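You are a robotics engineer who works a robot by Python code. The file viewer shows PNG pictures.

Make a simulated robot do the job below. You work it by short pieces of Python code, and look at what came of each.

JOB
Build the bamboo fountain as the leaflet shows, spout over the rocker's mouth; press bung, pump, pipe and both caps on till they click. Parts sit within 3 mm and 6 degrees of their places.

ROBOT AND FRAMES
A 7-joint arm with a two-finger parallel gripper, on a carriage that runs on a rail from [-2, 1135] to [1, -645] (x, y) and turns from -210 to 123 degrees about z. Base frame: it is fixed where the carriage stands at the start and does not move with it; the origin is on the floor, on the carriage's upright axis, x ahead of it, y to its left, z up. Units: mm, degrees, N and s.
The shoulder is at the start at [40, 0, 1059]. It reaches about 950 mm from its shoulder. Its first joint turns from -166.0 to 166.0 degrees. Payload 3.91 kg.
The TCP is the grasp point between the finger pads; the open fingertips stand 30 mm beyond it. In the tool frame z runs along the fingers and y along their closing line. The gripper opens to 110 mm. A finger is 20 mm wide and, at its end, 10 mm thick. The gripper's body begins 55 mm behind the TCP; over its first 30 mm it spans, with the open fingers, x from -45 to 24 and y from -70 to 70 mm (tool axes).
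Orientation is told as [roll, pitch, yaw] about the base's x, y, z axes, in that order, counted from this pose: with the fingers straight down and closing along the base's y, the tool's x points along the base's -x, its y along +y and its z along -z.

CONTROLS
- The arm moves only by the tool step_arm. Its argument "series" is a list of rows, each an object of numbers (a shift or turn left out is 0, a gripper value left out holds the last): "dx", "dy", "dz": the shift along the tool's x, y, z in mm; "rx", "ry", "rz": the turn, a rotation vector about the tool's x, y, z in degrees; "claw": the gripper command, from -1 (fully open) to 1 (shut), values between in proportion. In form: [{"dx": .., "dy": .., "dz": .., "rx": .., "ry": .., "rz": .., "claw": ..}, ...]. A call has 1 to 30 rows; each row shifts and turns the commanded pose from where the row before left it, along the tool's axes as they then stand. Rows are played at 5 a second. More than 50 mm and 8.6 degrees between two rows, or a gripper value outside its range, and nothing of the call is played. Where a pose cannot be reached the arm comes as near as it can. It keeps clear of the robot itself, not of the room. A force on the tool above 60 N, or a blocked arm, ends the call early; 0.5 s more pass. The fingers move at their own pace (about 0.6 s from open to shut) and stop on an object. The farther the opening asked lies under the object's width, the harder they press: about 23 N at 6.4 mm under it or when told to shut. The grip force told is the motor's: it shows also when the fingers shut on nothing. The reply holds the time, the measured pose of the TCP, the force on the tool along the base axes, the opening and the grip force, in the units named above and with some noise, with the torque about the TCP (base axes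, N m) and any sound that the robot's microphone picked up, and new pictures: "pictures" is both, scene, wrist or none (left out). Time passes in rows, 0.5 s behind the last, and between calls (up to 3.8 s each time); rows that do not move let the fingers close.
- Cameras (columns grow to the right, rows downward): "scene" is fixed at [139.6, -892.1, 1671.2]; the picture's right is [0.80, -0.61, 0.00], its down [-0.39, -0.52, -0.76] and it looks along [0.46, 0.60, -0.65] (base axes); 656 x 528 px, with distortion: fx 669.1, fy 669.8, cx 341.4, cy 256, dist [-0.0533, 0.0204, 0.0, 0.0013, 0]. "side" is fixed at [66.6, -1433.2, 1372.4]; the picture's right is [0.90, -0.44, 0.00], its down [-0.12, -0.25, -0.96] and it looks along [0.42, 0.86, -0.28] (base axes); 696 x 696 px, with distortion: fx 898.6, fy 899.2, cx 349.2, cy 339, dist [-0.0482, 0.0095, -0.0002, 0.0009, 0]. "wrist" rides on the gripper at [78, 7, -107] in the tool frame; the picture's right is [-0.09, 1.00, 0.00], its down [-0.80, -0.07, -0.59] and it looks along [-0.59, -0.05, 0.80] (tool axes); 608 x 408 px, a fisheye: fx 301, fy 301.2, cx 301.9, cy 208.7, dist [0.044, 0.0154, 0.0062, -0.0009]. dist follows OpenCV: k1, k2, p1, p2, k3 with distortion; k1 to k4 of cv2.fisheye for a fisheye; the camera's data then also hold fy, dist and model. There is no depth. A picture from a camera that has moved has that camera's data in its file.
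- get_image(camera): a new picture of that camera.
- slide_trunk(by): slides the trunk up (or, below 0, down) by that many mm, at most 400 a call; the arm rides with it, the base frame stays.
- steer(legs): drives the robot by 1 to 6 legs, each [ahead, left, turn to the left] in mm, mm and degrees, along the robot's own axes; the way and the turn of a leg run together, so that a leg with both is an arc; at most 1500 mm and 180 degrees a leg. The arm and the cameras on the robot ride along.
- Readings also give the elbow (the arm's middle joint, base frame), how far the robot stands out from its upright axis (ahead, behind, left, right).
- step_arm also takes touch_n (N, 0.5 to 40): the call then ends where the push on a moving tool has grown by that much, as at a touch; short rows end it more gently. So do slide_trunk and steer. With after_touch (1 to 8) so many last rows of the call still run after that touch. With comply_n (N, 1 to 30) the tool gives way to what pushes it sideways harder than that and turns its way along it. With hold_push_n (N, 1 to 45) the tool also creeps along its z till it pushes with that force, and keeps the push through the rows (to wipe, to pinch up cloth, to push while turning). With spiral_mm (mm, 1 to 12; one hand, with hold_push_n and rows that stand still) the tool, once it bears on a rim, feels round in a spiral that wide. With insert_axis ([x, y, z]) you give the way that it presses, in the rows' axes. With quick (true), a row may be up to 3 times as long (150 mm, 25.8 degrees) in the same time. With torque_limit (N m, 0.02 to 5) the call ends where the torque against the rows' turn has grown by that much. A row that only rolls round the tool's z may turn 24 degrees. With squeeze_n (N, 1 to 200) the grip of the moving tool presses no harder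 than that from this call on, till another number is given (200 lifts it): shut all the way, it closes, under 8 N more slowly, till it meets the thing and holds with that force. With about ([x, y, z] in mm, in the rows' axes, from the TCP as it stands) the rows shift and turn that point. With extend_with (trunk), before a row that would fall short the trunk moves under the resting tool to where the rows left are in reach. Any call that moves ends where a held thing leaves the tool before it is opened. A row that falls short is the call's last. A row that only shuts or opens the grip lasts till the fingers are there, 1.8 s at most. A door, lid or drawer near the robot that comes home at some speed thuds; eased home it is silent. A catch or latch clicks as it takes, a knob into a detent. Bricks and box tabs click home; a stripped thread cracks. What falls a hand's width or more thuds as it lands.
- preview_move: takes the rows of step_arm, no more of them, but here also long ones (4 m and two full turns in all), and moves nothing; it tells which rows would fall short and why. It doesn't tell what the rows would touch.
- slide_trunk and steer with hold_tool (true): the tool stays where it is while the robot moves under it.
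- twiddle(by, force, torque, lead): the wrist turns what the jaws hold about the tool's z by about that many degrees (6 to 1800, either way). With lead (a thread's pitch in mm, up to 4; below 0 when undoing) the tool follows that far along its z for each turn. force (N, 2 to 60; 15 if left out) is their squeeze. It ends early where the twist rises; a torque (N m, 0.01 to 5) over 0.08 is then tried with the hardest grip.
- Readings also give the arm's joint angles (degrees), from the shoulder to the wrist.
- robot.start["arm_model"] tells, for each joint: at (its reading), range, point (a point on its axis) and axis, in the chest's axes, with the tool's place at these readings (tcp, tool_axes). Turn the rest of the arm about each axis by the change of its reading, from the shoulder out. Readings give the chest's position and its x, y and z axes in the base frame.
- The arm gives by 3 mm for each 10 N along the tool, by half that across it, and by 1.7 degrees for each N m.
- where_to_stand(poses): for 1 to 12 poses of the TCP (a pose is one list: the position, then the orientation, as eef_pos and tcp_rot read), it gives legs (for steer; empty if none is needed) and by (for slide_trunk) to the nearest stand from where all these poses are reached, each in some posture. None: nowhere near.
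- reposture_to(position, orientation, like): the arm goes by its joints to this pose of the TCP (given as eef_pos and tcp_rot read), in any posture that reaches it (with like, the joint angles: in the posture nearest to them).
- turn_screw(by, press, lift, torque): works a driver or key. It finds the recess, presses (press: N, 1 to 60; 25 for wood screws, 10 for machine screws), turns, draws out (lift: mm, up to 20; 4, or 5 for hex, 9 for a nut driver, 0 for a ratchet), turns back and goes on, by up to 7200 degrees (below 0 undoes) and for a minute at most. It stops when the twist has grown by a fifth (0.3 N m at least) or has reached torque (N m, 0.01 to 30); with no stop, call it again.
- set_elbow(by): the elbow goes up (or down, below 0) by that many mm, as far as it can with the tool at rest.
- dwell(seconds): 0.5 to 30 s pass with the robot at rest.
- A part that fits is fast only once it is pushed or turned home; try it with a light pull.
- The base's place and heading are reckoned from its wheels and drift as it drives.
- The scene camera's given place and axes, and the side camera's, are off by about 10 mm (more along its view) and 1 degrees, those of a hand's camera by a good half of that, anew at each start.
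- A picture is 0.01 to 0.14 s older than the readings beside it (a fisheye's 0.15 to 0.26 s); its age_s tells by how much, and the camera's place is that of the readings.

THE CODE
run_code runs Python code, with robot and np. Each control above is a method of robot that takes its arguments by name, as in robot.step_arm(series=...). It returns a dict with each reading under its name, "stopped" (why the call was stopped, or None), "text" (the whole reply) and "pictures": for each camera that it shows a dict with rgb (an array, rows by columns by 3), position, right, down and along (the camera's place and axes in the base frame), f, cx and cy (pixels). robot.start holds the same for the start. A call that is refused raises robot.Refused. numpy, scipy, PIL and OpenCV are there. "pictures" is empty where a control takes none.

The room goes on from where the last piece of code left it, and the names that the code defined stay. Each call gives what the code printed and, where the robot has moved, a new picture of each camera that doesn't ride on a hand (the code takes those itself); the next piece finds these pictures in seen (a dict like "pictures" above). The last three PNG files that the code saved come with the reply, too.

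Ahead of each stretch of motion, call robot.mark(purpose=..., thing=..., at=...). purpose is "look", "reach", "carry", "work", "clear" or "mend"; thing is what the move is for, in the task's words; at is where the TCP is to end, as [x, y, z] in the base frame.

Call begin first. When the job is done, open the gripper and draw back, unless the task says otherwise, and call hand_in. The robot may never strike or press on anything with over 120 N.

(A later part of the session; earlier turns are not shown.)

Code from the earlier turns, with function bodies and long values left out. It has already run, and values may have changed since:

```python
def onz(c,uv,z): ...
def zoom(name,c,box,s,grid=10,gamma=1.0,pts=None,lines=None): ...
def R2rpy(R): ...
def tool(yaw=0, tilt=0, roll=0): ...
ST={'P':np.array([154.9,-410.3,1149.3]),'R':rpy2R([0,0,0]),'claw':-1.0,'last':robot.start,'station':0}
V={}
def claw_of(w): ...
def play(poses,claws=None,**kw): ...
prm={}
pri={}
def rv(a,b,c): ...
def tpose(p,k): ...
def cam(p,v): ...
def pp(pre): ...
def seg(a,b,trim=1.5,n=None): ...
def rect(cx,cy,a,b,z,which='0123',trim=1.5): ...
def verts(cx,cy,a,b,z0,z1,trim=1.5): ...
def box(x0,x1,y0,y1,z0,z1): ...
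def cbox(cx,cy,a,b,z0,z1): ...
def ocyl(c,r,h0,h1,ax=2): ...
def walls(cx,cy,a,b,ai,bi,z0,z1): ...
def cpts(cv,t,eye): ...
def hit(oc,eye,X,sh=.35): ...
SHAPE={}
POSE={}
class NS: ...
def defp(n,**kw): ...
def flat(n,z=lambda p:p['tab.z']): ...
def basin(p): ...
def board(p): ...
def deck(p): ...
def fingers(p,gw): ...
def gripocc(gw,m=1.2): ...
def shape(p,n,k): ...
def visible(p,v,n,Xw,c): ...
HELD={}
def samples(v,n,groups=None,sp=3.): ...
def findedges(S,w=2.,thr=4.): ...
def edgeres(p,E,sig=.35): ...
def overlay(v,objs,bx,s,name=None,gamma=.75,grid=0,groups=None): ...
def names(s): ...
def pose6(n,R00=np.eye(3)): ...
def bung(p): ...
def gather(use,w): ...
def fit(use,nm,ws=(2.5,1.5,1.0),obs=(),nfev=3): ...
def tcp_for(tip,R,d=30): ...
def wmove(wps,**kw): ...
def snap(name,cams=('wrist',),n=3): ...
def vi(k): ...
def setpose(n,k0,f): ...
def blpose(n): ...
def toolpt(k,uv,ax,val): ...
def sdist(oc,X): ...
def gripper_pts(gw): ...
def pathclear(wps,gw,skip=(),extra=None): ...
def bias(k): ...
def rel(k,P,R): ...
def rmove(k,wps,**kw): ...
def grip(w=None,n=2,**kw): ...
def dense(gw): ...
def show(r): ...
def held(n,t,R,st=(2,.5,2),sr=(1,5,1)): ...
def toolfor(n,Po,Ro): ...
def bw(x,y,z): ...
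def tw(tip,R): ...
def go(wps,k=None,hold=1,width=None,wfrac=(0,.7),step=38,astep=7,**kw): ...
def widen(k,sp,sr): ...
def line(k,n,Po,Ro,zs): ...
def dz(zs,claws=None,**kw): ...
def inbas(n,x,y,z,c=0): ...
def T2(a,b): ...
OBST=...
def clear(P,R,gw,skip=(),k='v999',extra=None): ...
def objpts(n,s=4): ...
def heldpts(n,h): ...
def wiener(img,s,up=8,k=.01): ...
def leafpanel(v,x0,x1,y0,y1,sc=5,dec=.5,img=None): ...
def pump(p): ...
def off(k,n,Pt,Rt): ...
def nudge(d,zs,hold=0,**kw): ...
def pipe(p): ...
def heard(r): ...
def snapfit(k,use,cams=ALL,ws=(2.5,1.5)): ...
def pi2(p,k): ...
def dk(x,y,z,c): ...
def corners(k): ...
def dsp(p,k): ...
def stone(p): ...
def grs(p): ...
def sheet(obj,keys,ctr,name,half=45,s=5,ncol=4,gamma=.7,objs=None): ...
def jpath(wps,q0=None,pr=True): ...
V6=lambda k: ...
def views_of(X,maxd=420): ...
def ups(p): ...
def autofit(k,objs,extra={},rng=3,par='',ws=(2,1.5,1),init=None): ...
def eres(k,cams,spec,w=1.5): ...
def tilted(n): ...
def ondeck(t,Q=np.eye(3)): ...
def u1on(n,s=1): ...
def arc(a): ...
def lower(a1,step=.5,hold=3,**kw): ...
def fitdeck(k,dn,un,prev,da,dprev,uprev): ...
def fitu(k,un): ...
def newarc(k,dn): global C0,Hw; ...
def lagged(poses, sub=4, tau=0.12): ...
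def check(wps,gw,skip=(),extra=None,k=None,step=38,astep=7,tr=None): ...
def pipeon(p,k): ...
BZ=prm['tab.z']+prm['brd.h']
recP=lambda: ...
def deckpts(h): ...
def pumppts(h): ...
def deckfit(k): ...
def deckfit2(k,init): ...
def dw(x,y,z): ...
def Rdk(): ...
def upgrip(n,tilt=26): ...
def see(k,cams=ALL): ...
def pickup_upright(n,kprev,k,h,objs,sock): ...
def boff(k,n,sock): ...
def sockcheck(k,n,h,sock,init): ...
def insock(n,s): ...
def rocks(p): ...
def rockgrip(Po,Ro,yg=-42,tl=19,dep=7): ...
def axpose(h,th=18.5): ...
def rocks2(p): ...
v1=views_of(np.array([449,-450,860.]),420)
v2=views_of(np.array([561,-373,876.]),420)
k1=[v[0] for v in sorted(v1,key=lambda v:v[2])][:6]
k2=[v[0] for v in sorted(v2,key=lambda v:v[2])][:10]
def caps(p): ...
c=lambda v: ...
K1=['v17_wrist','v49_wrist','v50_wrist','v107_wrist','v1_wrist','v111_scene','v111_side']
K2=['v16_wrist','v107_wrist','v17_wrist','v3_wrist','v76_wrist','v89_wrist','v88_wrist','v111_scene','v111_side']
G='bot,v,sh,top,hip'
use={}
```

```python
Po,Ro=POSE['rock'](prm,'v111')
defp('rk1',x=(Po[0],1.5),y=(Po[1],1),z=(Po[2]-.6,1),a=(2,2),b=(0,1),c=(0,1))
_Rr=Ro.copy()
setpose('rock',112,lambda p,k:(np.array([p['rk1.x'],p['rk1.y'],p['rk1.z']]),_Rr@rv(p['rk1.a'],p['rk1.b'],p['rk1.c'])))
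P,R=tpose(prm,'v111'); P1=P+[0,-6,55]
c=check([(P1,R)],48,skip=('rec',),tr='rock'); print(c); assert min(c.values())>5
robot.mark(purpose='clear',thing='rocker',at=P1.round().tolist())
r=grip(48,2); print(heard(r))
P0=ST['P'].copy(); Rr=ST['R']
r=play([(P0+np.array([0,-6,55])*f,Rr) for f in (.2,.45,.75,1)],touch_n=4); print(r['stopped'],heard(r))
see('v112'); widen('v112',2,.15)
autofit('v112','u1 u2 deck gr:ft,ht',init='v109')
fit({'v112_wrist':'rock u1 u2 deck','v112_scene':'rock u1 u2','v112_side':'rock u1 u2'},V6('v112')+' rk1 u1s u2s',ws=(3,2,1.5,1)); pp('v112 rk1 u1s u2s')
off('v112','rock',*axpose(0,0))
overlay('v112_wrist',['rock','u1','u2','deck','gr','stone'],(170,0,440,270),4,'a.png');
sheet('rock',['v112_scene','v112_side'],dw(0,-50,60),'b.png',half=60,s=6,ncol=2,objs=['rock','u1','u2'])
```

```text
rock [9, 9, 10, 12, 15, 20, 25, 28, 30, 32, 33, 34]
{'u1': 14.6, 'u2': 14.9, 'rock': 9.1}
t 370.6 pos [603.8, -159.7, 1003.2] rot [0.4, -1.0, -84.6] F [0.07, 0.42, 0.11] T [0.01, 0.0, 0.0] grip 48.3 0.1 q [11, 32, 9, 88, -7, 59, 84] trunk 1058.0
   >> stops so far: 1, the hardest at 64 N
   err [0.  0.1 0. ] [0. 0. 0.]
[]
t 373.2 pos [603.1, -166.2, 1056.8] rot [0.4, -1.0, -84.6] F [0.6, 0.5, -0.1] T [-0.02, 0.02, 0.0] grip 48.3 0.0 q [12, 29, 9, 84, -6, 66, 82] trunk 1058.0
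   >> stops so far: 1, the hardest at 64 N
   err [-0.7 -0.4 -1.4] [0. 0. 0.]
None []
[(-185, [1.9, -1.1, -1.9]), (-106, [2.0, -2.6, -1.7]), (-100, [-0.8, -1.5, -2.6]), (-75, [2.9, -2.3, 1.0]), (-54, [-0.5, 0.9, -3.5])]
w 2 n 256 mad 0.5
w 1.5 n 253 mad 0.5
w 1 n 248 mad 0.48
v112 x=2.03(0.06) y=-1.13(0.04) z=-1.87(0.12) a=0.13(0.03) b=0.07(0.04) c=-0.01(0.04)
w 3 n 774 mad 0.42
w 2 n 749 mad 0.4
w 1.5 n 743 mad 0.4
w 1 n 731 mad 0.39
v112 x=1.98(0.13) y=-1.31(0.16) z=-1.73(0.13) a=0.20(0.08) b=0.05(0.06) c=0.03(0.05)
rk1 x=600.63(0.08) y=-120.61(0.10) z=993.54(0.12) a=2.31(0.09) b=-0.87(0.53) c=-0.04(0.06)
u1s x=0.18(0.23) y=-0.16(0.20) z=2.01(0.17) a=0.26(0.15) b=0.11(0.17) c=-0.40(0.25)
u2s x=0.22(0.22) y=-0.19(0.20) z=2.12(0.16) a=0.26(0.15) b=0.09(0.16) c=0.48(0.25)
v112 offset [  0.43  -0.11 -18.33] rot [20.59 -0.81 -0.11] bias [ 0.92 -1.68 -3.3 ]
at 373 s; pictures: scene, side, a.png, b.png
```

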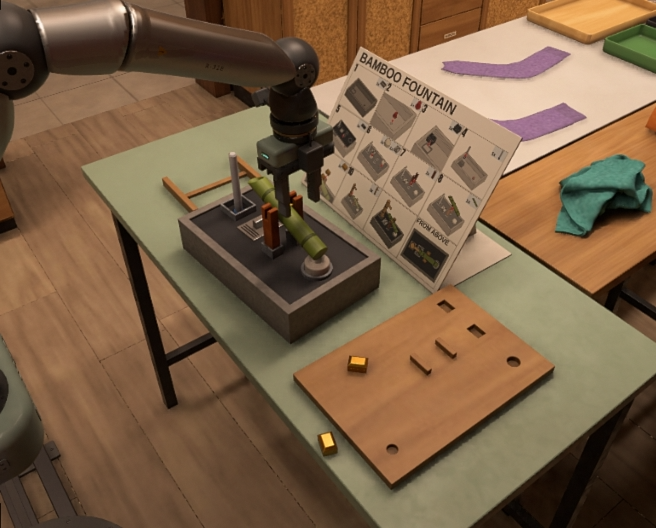

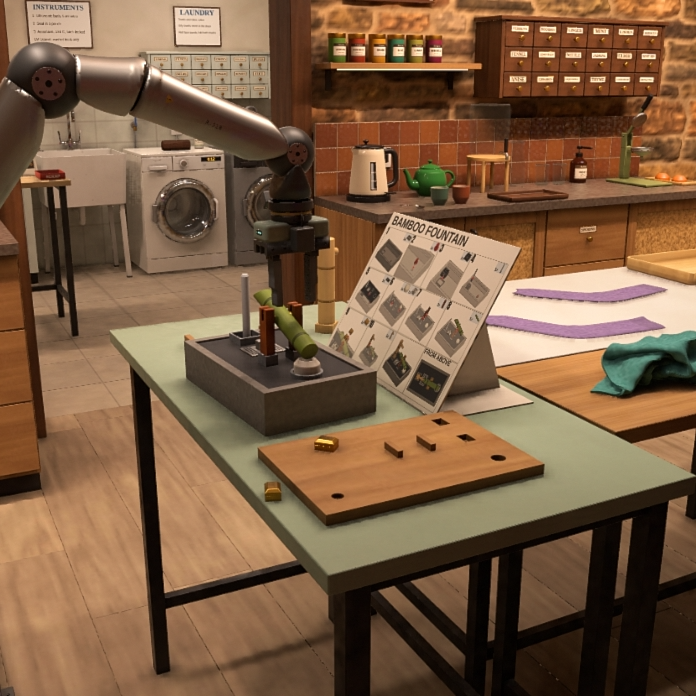

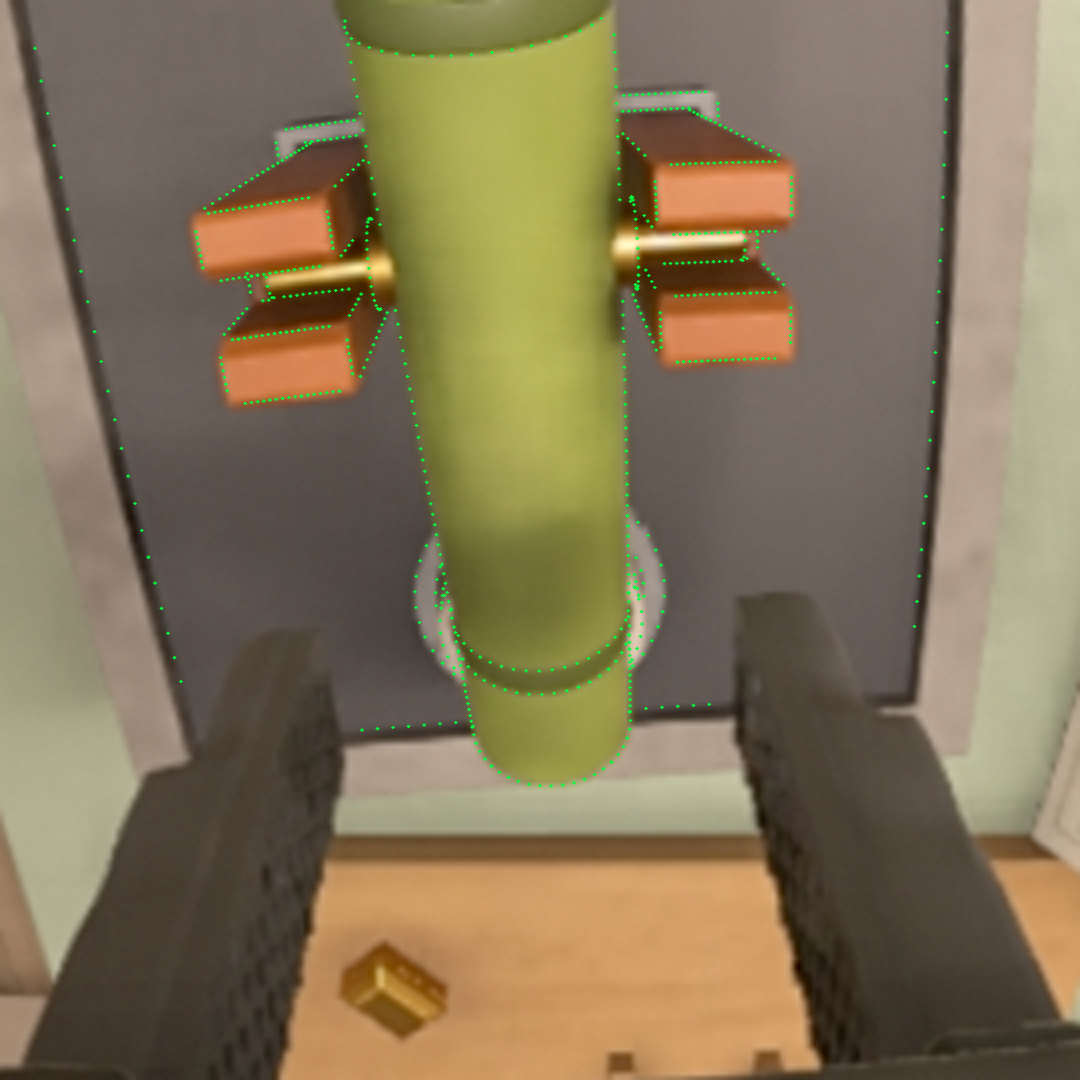

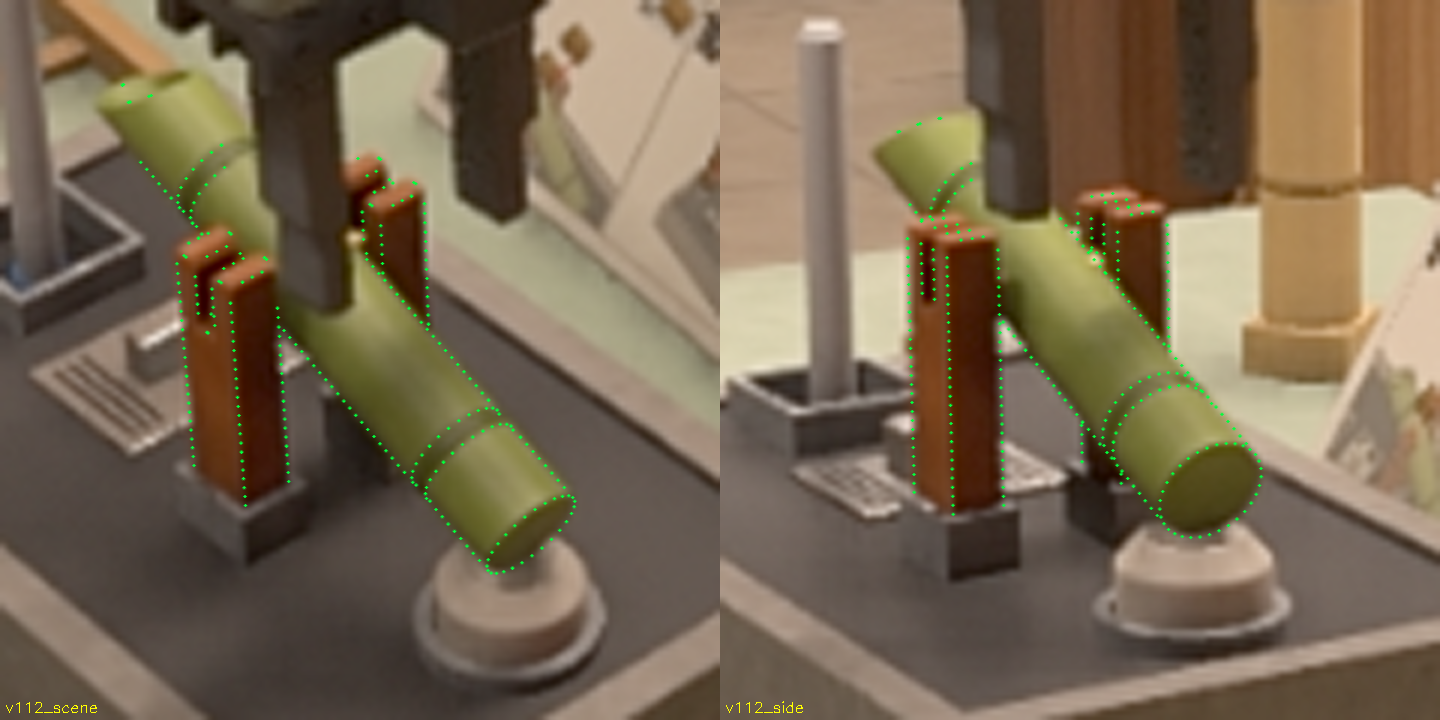

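```python
def capgrip(Po,Ro,sx,up=2.0):
    Rt=Ro@tool(0,0); return Po+Ro@np.array([sx,0,up+30]),Rt
Pg,Rg=capgrip(*POSE['cap1'](prm,'v999'),2.5); print(Pg,clear(Pg,Rg,46,skip=('rec',)))
wps=[(np.array([585,-225,1055.]),tool(-76,0)),(np.array([490,-390,975.]),tool(-35,0)),(Pg+[0,0,38],Rg)]
c=check(wps,48,skip=('rec',),tr='rock'); print(c); assert min(c.values())>12
qs=jpath(wps+[(Pg,Rg)],ST['last']['joint angles'],pr=False); print(np.round(qs[-1]))
robot.mark(purpose='reach',thing='first cap',at=Pg.round().tolist())
r=go(wps,hold=4)
see('v113'); widen('v113',2,.15)
fit({'v113_wrist':'brd','v113_scene':'fin','v113_side':'fin'},V6('v113'),ws=(4,3,2,1.5,1)); pp('v113')
overlay('v113_wrist',['cap1','brd'],(200,40,420,220),5,'a.png');
```

```text
[ 451.91 -450.12  881.7 ] {'table': 2.0, 'brd': 3.2, 'cap1': 9.3}
rock [36, 36, 36, 37, 38, 38, 40, 40, 40, 40, 40, 40, 40, 40, 40, 40, 40, 40, 40, 40, 40, 40, 40, 40, 40, 40, 40, 40, 40, 40, 40, 40, 40, 40, 40, 40, 40, 40, 40, 40, 40, 40]
{'u1': 29.2, 'u2': 29.2, 'rock': 35.7, 'brd': 24.7, 'cap1': 26.9}
[ 52.  40.  15.  98. -14.  43.  -8.]
t 376.5 pos [451.6, -451.5, 919.0] rot [0.1, -0.2, -21.1] F [-0.18, -0.04, 0.33] T [0.03, 0.01, 0.01] grip 48.3 0.1 q [52, 36, 16, 98, -13, 47, -9] trunk 1058.2
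   >> stops so far: 1, the hardest at 64 N
   err [-0.7 -0.2 -0.6] [ 0.02 -0.22  0.11]
w 4 n 49 mad 0.1
w 3 n 46 mad 0.11
w 2 n 46 mad 0.11
w 1.5 n 46 mad 0.11
w 1 n 46 mad 0.11
v113 x=3.26(0.39) y=2.21(0.60) z=-5.58(0.55) a=0.15(0.12) b=-0.10(0.14) c=0.08(0.09)
at 377 s; pictures: scene, side, a.png
```

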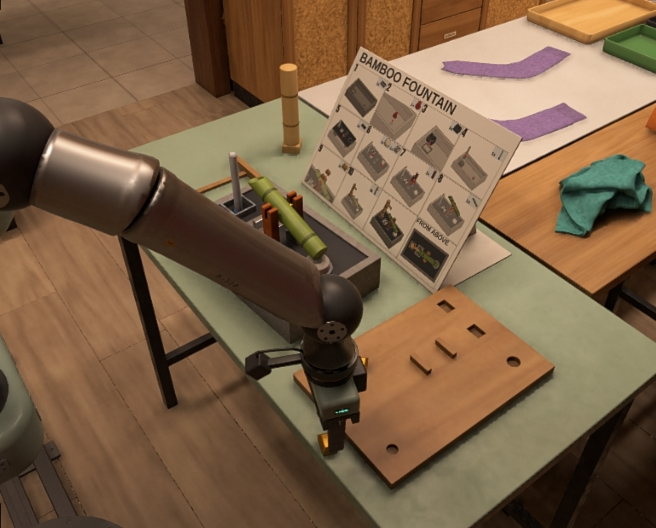

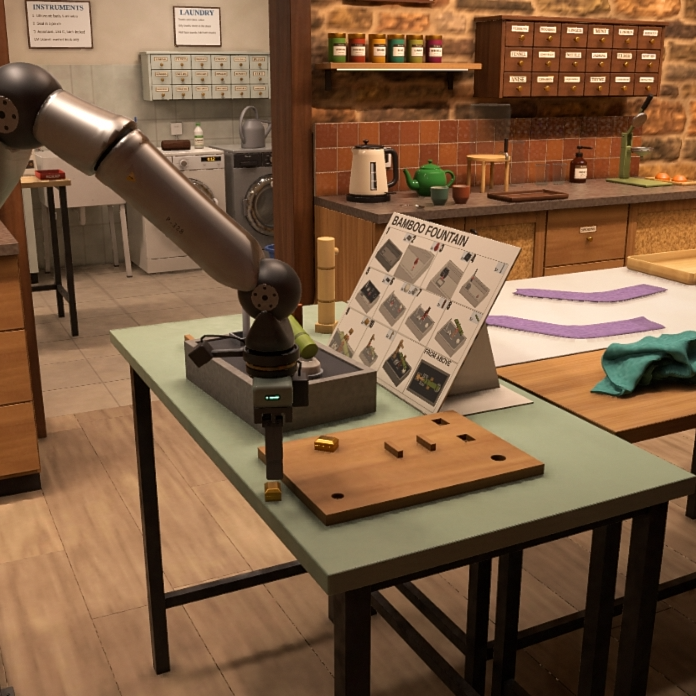

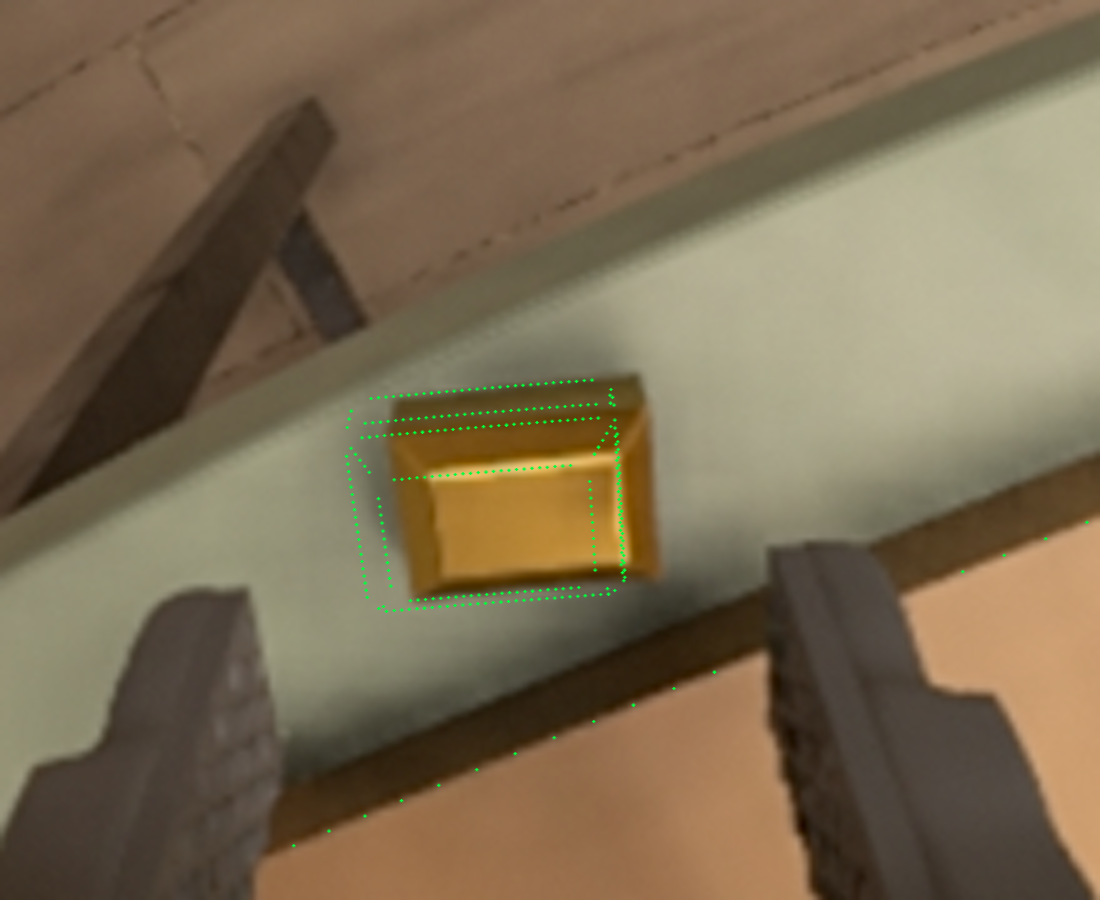

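```python
widen('v113',1.2,.15); CG='bot,v,sh,top,hip'
autofit('v113','cap1:'+CG+' brd',extra={'v113_scene':'fin','v113_side':'fin'})
use={}
for k in K1: use[k]='cap1:'+CG
for k in K2:
    if k not in('v76_wrist','v89_wrist'): use[k]=use.get(k,'')+' cap2:'+CG
use.update({'v113_wrist':'cap1:'+CG+' brd','v113_scene':'fin','v113_side':'fin cap1:'+CG})
fit(use,'c1 c2 cp '+V6('v113'),ws=(2,1.5,1)); pp('c1 c2 cp v113')
overlay('v113_wrist',['cap1','brd'],(250,90,370,190),9,'a.png');
sheet('fin',['v113_scene','v113_side'],[450,-450,880],'b.png',half=40,s=7,ncol=2,objs=['fin','cap1','brd'])
```

```text
[(-98, [0.3, -0.9, 0.0]), (-87, [1.8, 1.2, -3.0]), (-71, [-0.9, -1.5, 1.2]), (-48, [0.7, 2.4, 2.3]), (-30, [-0.4, 1.1, -3.0])]
w 2 n 150 mad 0.62
w 1.5 n 145 mad 0.54
w 1 n 135 mad 0.5
v113 x=0.49(0.15) y=-0.90(0.14) z=-0.09(0.25) a=0.04(0.11) b=0.12(0.12) c=0.10(0.06)
w 2 n 930 mad 0.93
w 1.5 n 886 mad 0.81
w 1 n 799 mad 0.66
c1 x=449.45(0.03) y=-449.46(0.04) c=-20.38(0.16)
c2 x=563.21(0.03) y=-372.93(0.03) c=43.66(0.14)
cp a=10.47(0.03) b=14.45(0.02) h0=8.00(2.00) h1=12.21(0.04) h=16.73(0.03) c=3.32(0.04)
v113 x=0.27(0.16) y=-1.13(0.15) z=0.25(0.26) a=0.06(0.11) b=0.14(0.13) c=0.10(0.06)
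at 377 s; pictures: a.png, b.png
```

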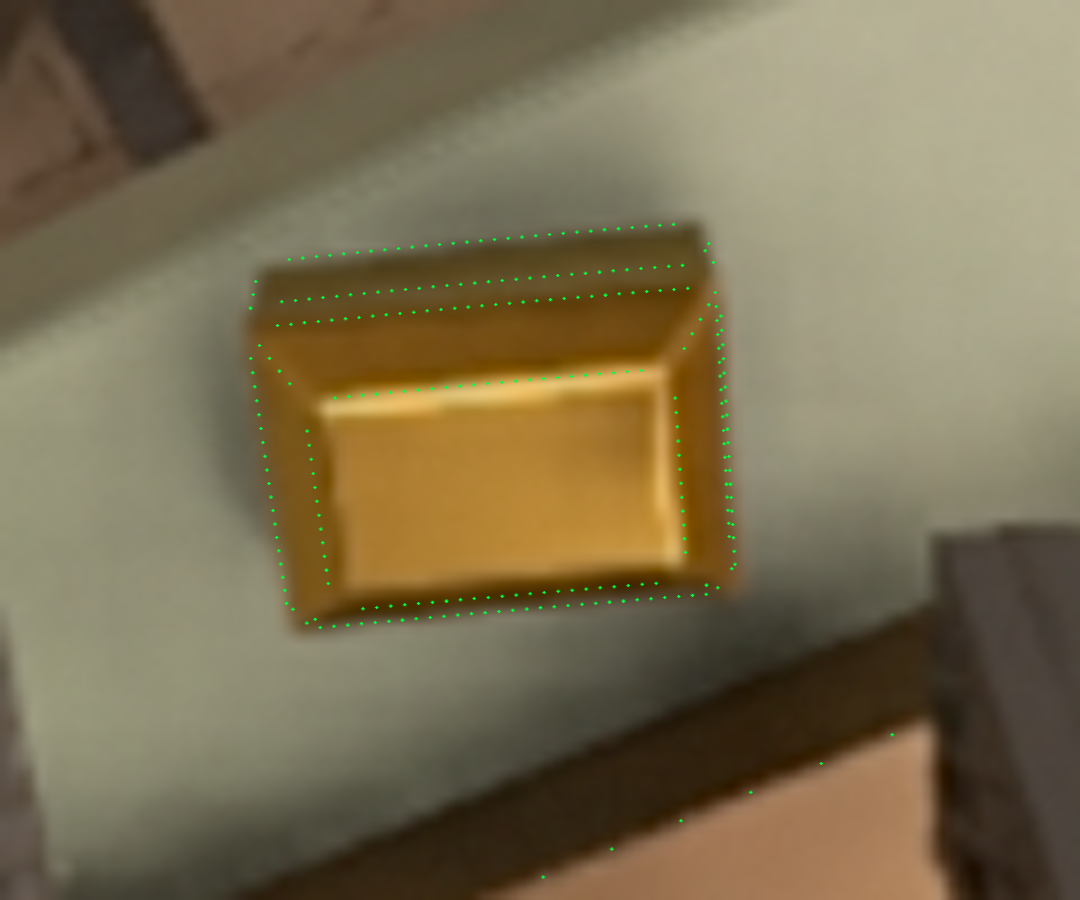

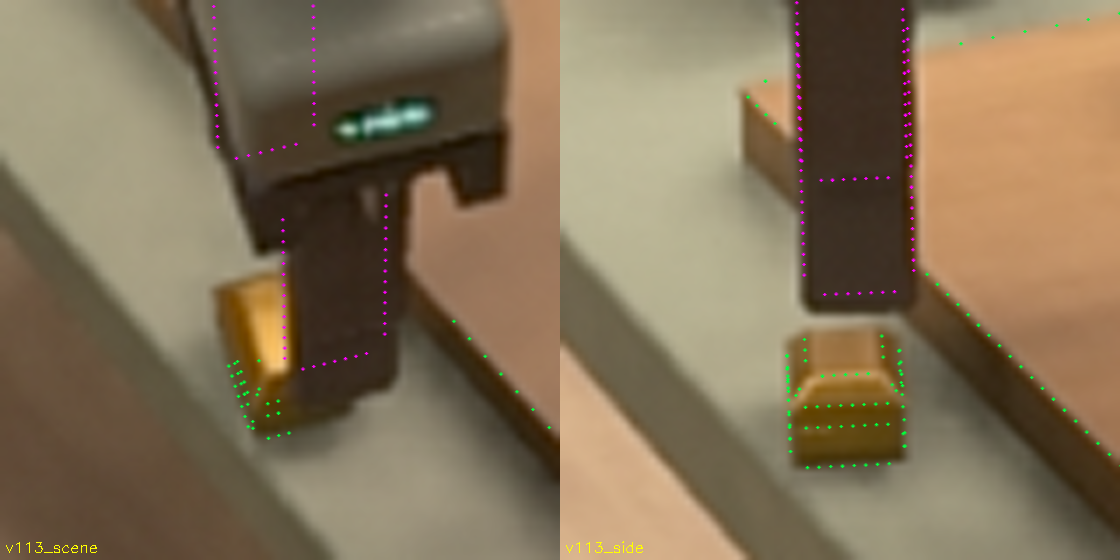

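```python
Pg,Rg=capgrip(*POSE['cap1'](prm,'v999'),2.3,up=1.8); print(clear(Pg,Rg,41,skip=('rec',)))
poses=[rel('v113',Pg+[0,0,z],Rg) for z in (26,15,7,2,0,0)]
r=play(poses,[claw_of(41)]*6,touch_n=5); print(r['stopped'])
r=grip(None,3)
see('v114'); widen('v114',1.2,.15)
for c_ in 'xyzabc': prm['v114.'+c_]=prm['v113.'+c_]
P,R=tpose(prm,'v114'); Po,Ro=POSE['cap1'](prm,'v114')
t=R.T@(Po-P); print(t); t[1]=0
setpose('cap1',114,held('hc1',t,R.T@Ro,st=(1.5,.4,1),sr=(1,2,1))); HELD['v114']='cap1'
fit({'v114_wrist':'cap1:'+CG,'v114_side':'cap1:'+CG},'hc1',ws=(3,2,1.5,1)); pp('hc1')
overlay('v114_wrist',['cap1','brd'],(250,110,380,220),9,'a.png');
sheet('fin',['v114_scene','v114_side'],[450,-450,865],'b.png',half=40,s=7,ncol=2,objs=['fin','cap1','brd'])
```

```text
{'table': 1.8, 'brd': 4.8, 'cap1': 6.8}
t 378.5 pos [452.7, -451.0, 878.6] rot [0.2, -0.1, -20.6] F [0.5, 0.8, 0.2] T [-0.01, 0.03, 0.0] grip 41.2 0.1 q [51, 40, 15, 99, -14, 43, -9] trunk 1058.2
   >> stops so far: 1, the hardest at 64 N
   err [ 0.5 -1.5 -2.7] [ 0.2  -0.2   0.02]
None
t 379.5 pos [452.7, -450.9, 878.6] rot [0.1, -0.1, -20.6] F [-0.19, -0.04, -0.11] T [0.03, 0.01, 0.02] grip 28.6 22.8 q [51, 40, 15, 99, -14, 43, -9] trunk 1058.2
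   >> stops so far: 1, the hardest at 64 N
   err [ 0.5 -1.4 -2.7] [ 0.1  -0.16  0.02]
[ 3.35  0.3  29.9 ]
w 3 n 143 mad 0.79
w 2 n 132 mad 0.76
w 1.5 n 116 mad 0.64
w 1 n 104 mad 0.5
hc1 x=2.96(0.12) y=-0.02(0.09) z=29.93(0.20) a=0.07(0.45) b=-1.70(0.29) c=0.06(0.24)
at 380 s; pictures: scene, side, a.png, b.png
```

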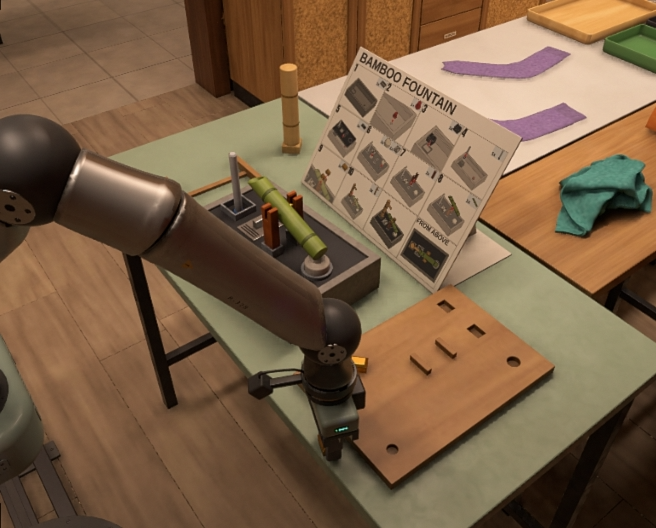

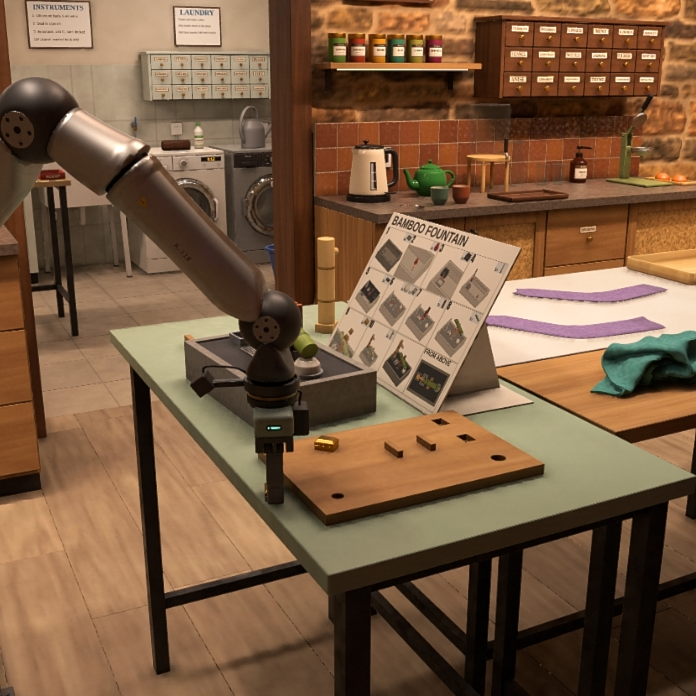

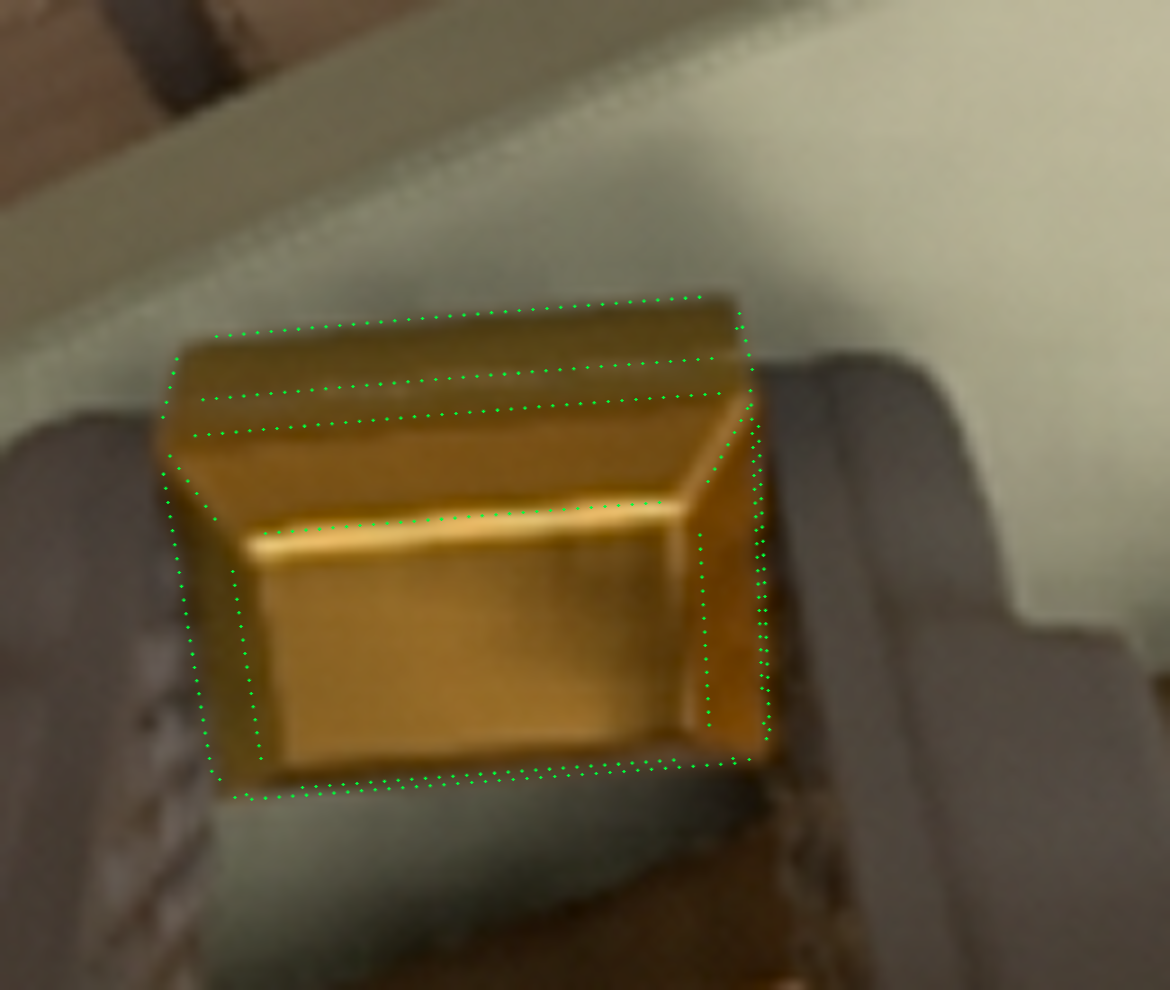

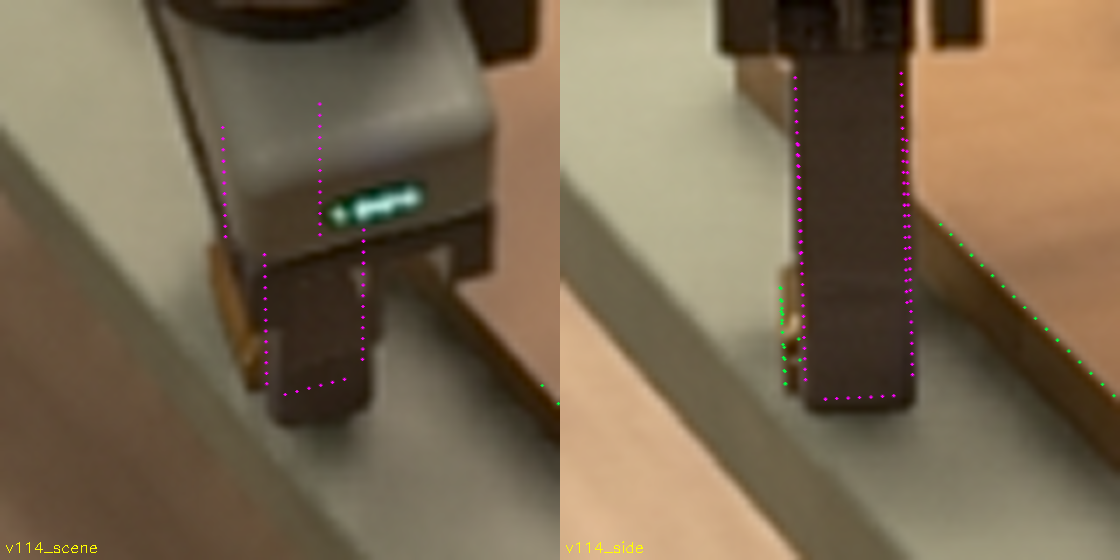

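```python
for c_ in 'abc': pri['hc1.'+c_]=(0,.15); prm['hc1.'+c_]=0
prm['cp.c']=4.1
use={}
for k in K1: use[k]='cap1:'+CG
for k in K2:
    if k not in('v76_wrist','v89_wrist'): use[k]=use.get(k,'')+' cap2:'+CG
use.update({'v113_wrist':'cap1:'+CG+' brd','v113_scene':'fin','v113_side':'fin cap1:'+CG,'v114_wrist':'cap1:'+CG,'v114_side':'cap1:'+CG})
fit(use,'c1 c2 cp hc1 '+V6('v113'),ws=(1.5,1)); pp('c1 c2 cp v113 hc1')
overlay('v114_wrist',['cap1','brd'],(250,110,380,220),9,'a.png');
def captarget(u,h):
    P,R=POSE[u](prm,'v999'); return P+[0,0,h],Rdk()
Pt,Rt=toolfor('hc1',*captarget('u1',12)); print(Pt,R2rpy(Rt))
P,R=tpose(prm,'v114')
wps=[(P+[-1,2,40],R),(np.array([520,-330,1020.]),tool(-10,0)),(np.array([612,-170,1078.]),tool(3,0)),(Pt+[0,-8,14],Rt),(Pt,Rt)]
c=check(wps,28,skip=('rec','cap1'),tr='rock'); print(c)
c2=check(wps,28,skip=('rec','cap1'),extra=heldpts('cap1','hc1'),tr='u1'); print(c2)
print(clear(*toolfor('hc1',*captarget('u1',-8)),28,skip=('rec','cap1')),clear(*toolfor('hc1',*captarget('u1',-8)),42,skip=('rec','cap1')))
```

```text
w 1.5 n 1048 mad 0.81
w 1 n 976 mad 0.6
c1 x=449.49(0.03) y=-449.51(0.04) c=-20.25(0.15)
c2 x=563.06(0.03) y=-373.04(0.03) c=43.92(0.15)
cp a=10.35(0.02) b=14.48(0.02) h0=8.00(2.00) h1=12.26(0.03) h=16.24(0.03) c=4.36(0.03)
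v113 x=-0.15(0.16) y=-1.20(0.15) z=0.24(0.25) a=0.04(0.11) b=-0.12(0.12) c=0.03(0.06)
hc1 x=3.05(0.12) y=-0.00(0.04) z=30.16(0.20) a=0.03(0.14) b=0.05(0.14) c=0.01(0.12)
[ 629.14 -117.9  1053.97] [ 0.02 -0.01  5.11]
rock [40, 40, 40, 40, 40, 40, 40, 40, 40, 40, 40, 40, 40, 40, 40, 40, 40, 40, 40, 40, 40, 40, 40, 40, 40, 40, 40, 40, 40, 40, 40, 40, 40, 40, 40, 40, 40, 40, 40, 38, 34, 30, 26, 23, 20, 17, 16, 15, 14, 13, 13]
{'table': 3.1, 'brd': 6.8, 'u1': 12.5, 'rock': 12.3, 'u2': 38.0}
u1 [40, 40, 40, 40, 40, 40, 40, 40, 40, 40, 40, 40, 40, 40, 40, 40, 40, 40, 40, 40, 40, 40, 40, 40, 40, 40, 40, 40, 40, 40, 40, 40, 40, 40, 40, 40, 40, 40, 40, 36, 31, 28, 26, 23, 20, 18, 16, 15, 14, 14, 13]
{'table': 2.9, 'brd': 13.0, 'u1': 11.9, 'rock': 12.8, 'u2': 35.7}
{'u1': 3.0, 'u2': 37.4, 'rock': 3.8} {'u1': 10.0, 'u2': 38.6, 'rock': 3.8}
at 380 s; pictures: a.png
```

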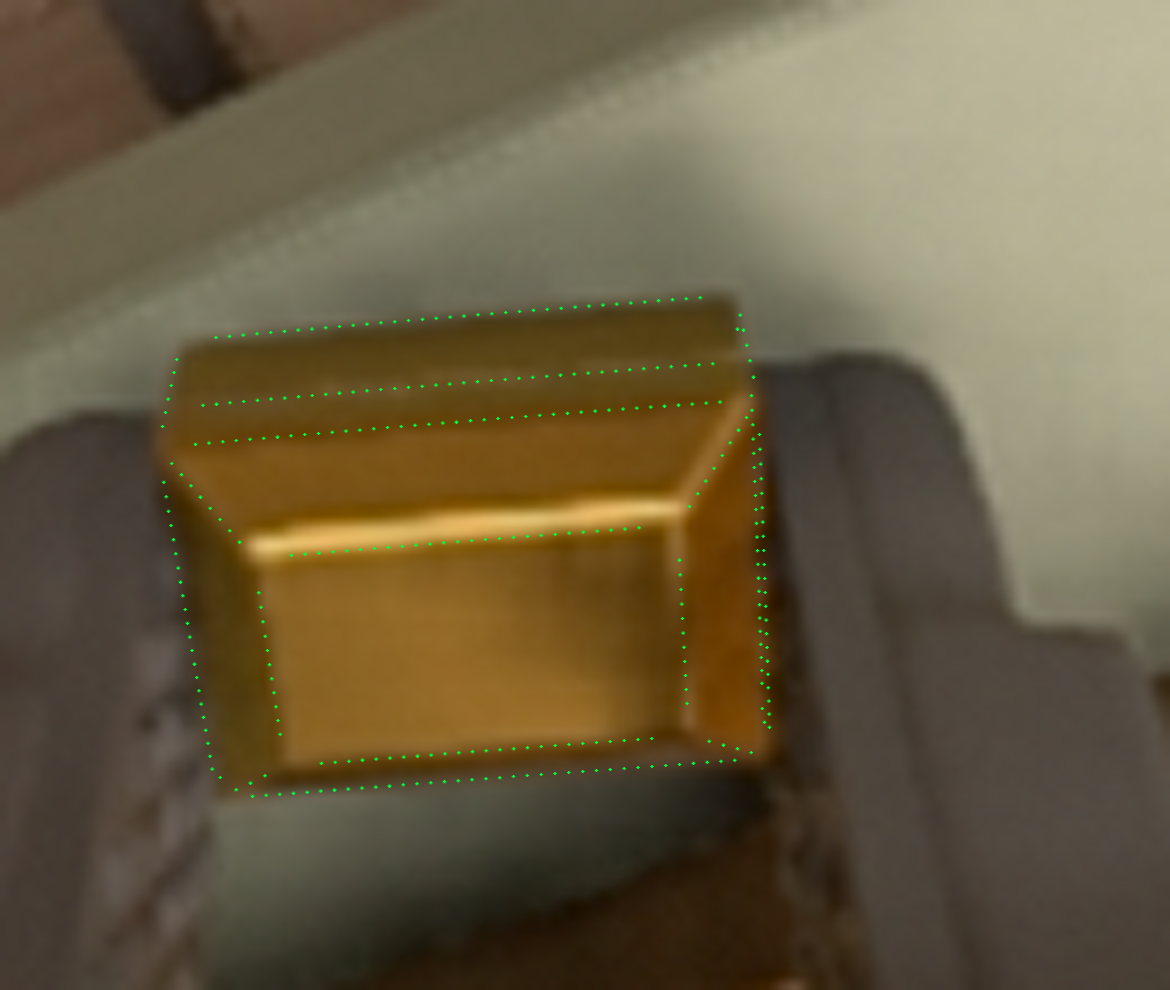

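```python
robot.mark(purpose='carry',thing='first cap',at=(Pt-[0,0,20]).round().tolist())
r=go(wps,hold=4,step=36)
def capcheck(k,n,u,init=None,rng=3):
    see(k); HELD[k]=n; widen(k,2,.12)
    autofit(k,'u1 u2 rock:tube,ring,mo,tail deck gr:ft,ht',extra={k+'_scene':n+':'+CG,k+'_side':n+':'+CG},init=init,rng=rng)
    d=off(k,n,*captarget(u,0))
    overlay(k+'_wrist',['rock','u1','u2',n,'deck'],(220,20,400,220),5,'a.png')
    sheet(n,[k+'_scene',k+'_side'],captarget(u,0)[0],'b.png',half=30,s=10,ncol=2,objs=[n,'u1','u2'])
    return d
capcheck('v115','cap1','u1')
```

```text
t 383.4 pos [628.9, -119.5, 1053.3] rot [0.1, -0.3, 5.1] F [-0.05, 0.05, -0.15] T [-0.04, 0.0, 0.0] grip 28.6 22.8 q [19, 36, 28, 78, -17, 70, 4] trunk 1056.3
   >> stops so far: 1, the hardest at 64 N
   err [-0.7 -0.4 -0.6] [ 0.1  -0.29  0.01]
[(-467, [0.6, -0.7, -0.3]), (-463, [0.5, -0.8, -0.1]), (-310, [0.1, 1.5, 1.4]), (-209, [-2.5, -1.1, -0.3]), (-138, [-2.7, 2.6, -1.2])]
w 2 n 724 mad 0.6
w 1.5 n 709 mad 0.59
w 1 n 695 mad 0.57
v115 x=0.85(0.05) y=-0.97(0.03) z=-0.64(0.06) a=0.15(0.02) b=0.18(0.03) c=0.02(0.02)
v115 offset [-0.07 -1.54 11.34] rot [ 0.2  -0.1   0.12] bias [ 0.03 -1.64 -0.65]
at 383 s; pictures: scene, side, a.png, b.png
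```

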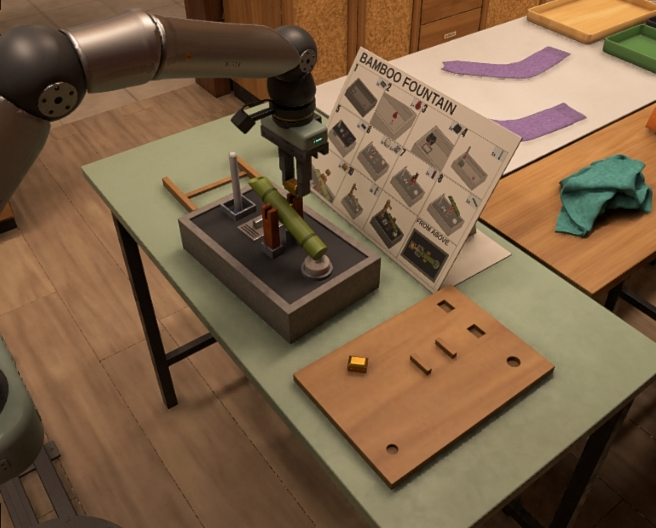

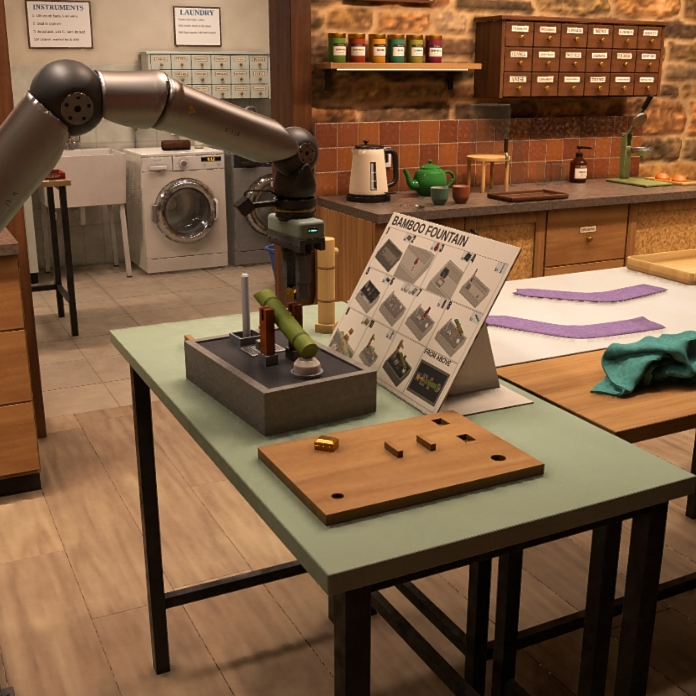

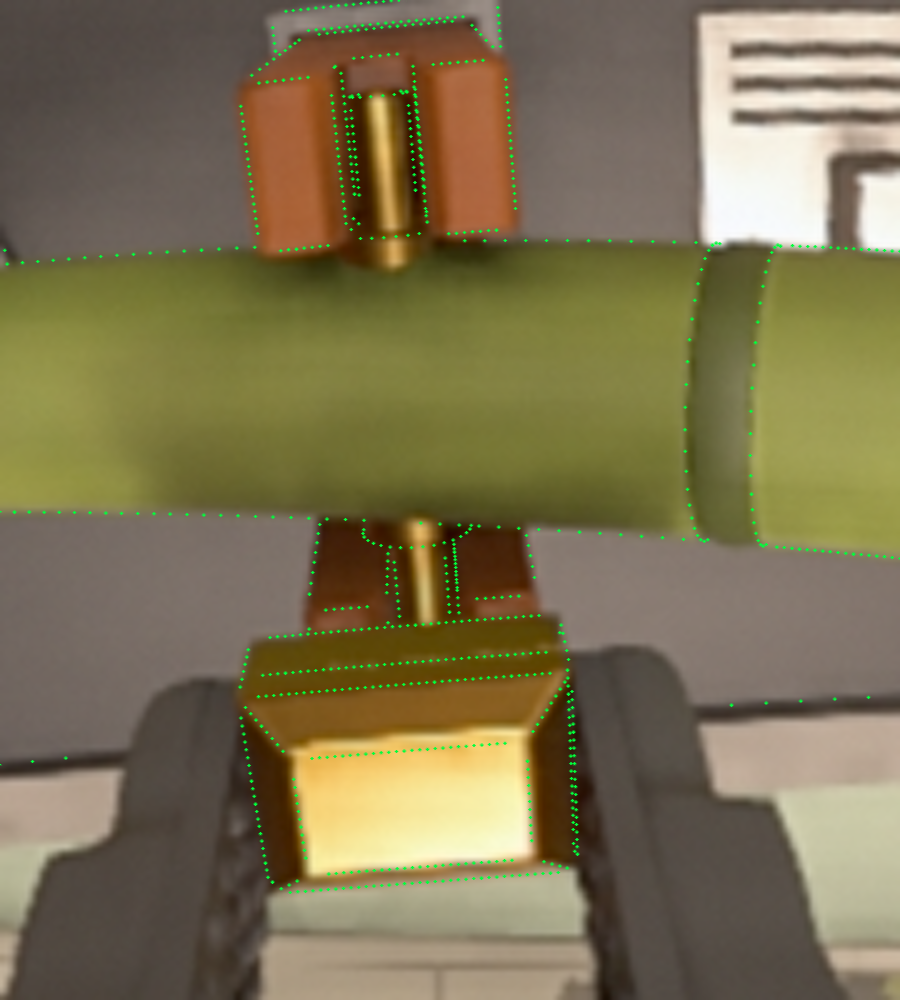

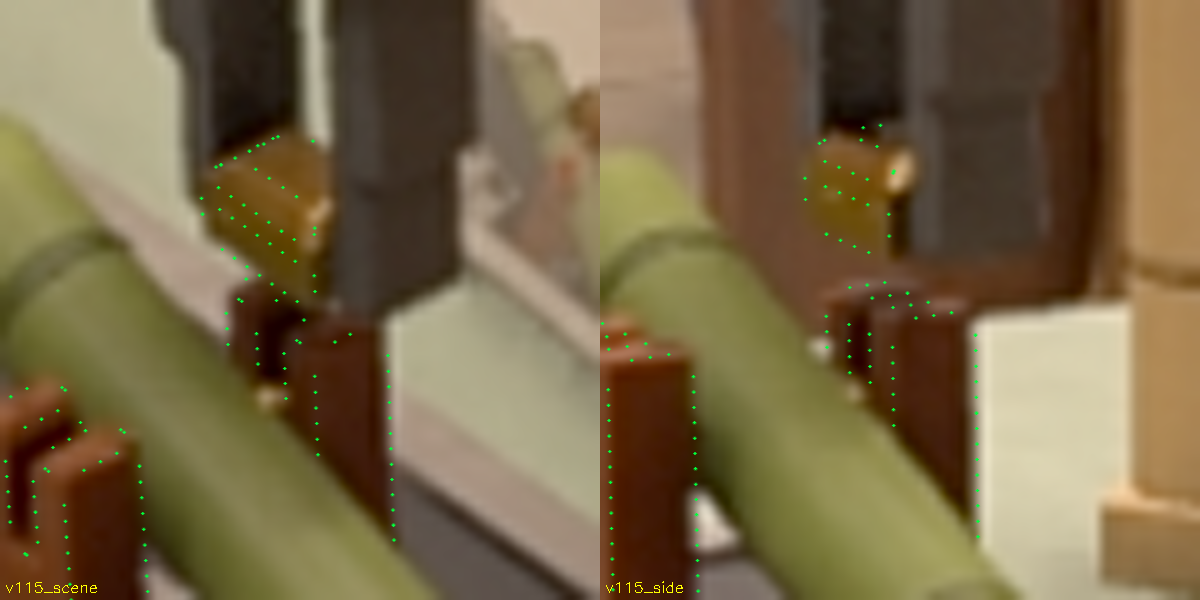

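```python
r=nudge((-0.05,1.55),[-2,-5,-8.5],hold=3,touch_n=3)
capcheck('v116','cap1','u1',init='v115',rng=0)
```

```text
t 384.8 pos [629.5, -118.3, 1044.2] rot [0.1, -0.3, 5.1] F [-0.3, -0.12, -0.57] T [0.01, 0.01, -0.02] grip 28.6 23.3 q [19, 36, 28, 79, -17, 69, 5] trunk 1056.3
   >> stops so far: 1, the hardest at 64 N
   err [-0.1 -0.7 -1.2] [ 0.1  -0.29  0.01]
[(-507, [0.7, -1.5, 0.3])]
w 2 n 739 mad 0.6
w 1.5 n 732 mad 0.6
w 1 n 707 mad 0.57
v116 x=0.67(0.04) y=-1.53(0.03) z=0.30(0.06) a=0.16(0.02) b=0.15(0.03) c=0.06(0.02)
v116 offset [ 0.79 -0.84  2.43] rot [ 0.2  -0.08  0.11] bias [ 0.88 -2.42 -1.06]
at 385 s; pictures: scene, side, a.png, b.png
```

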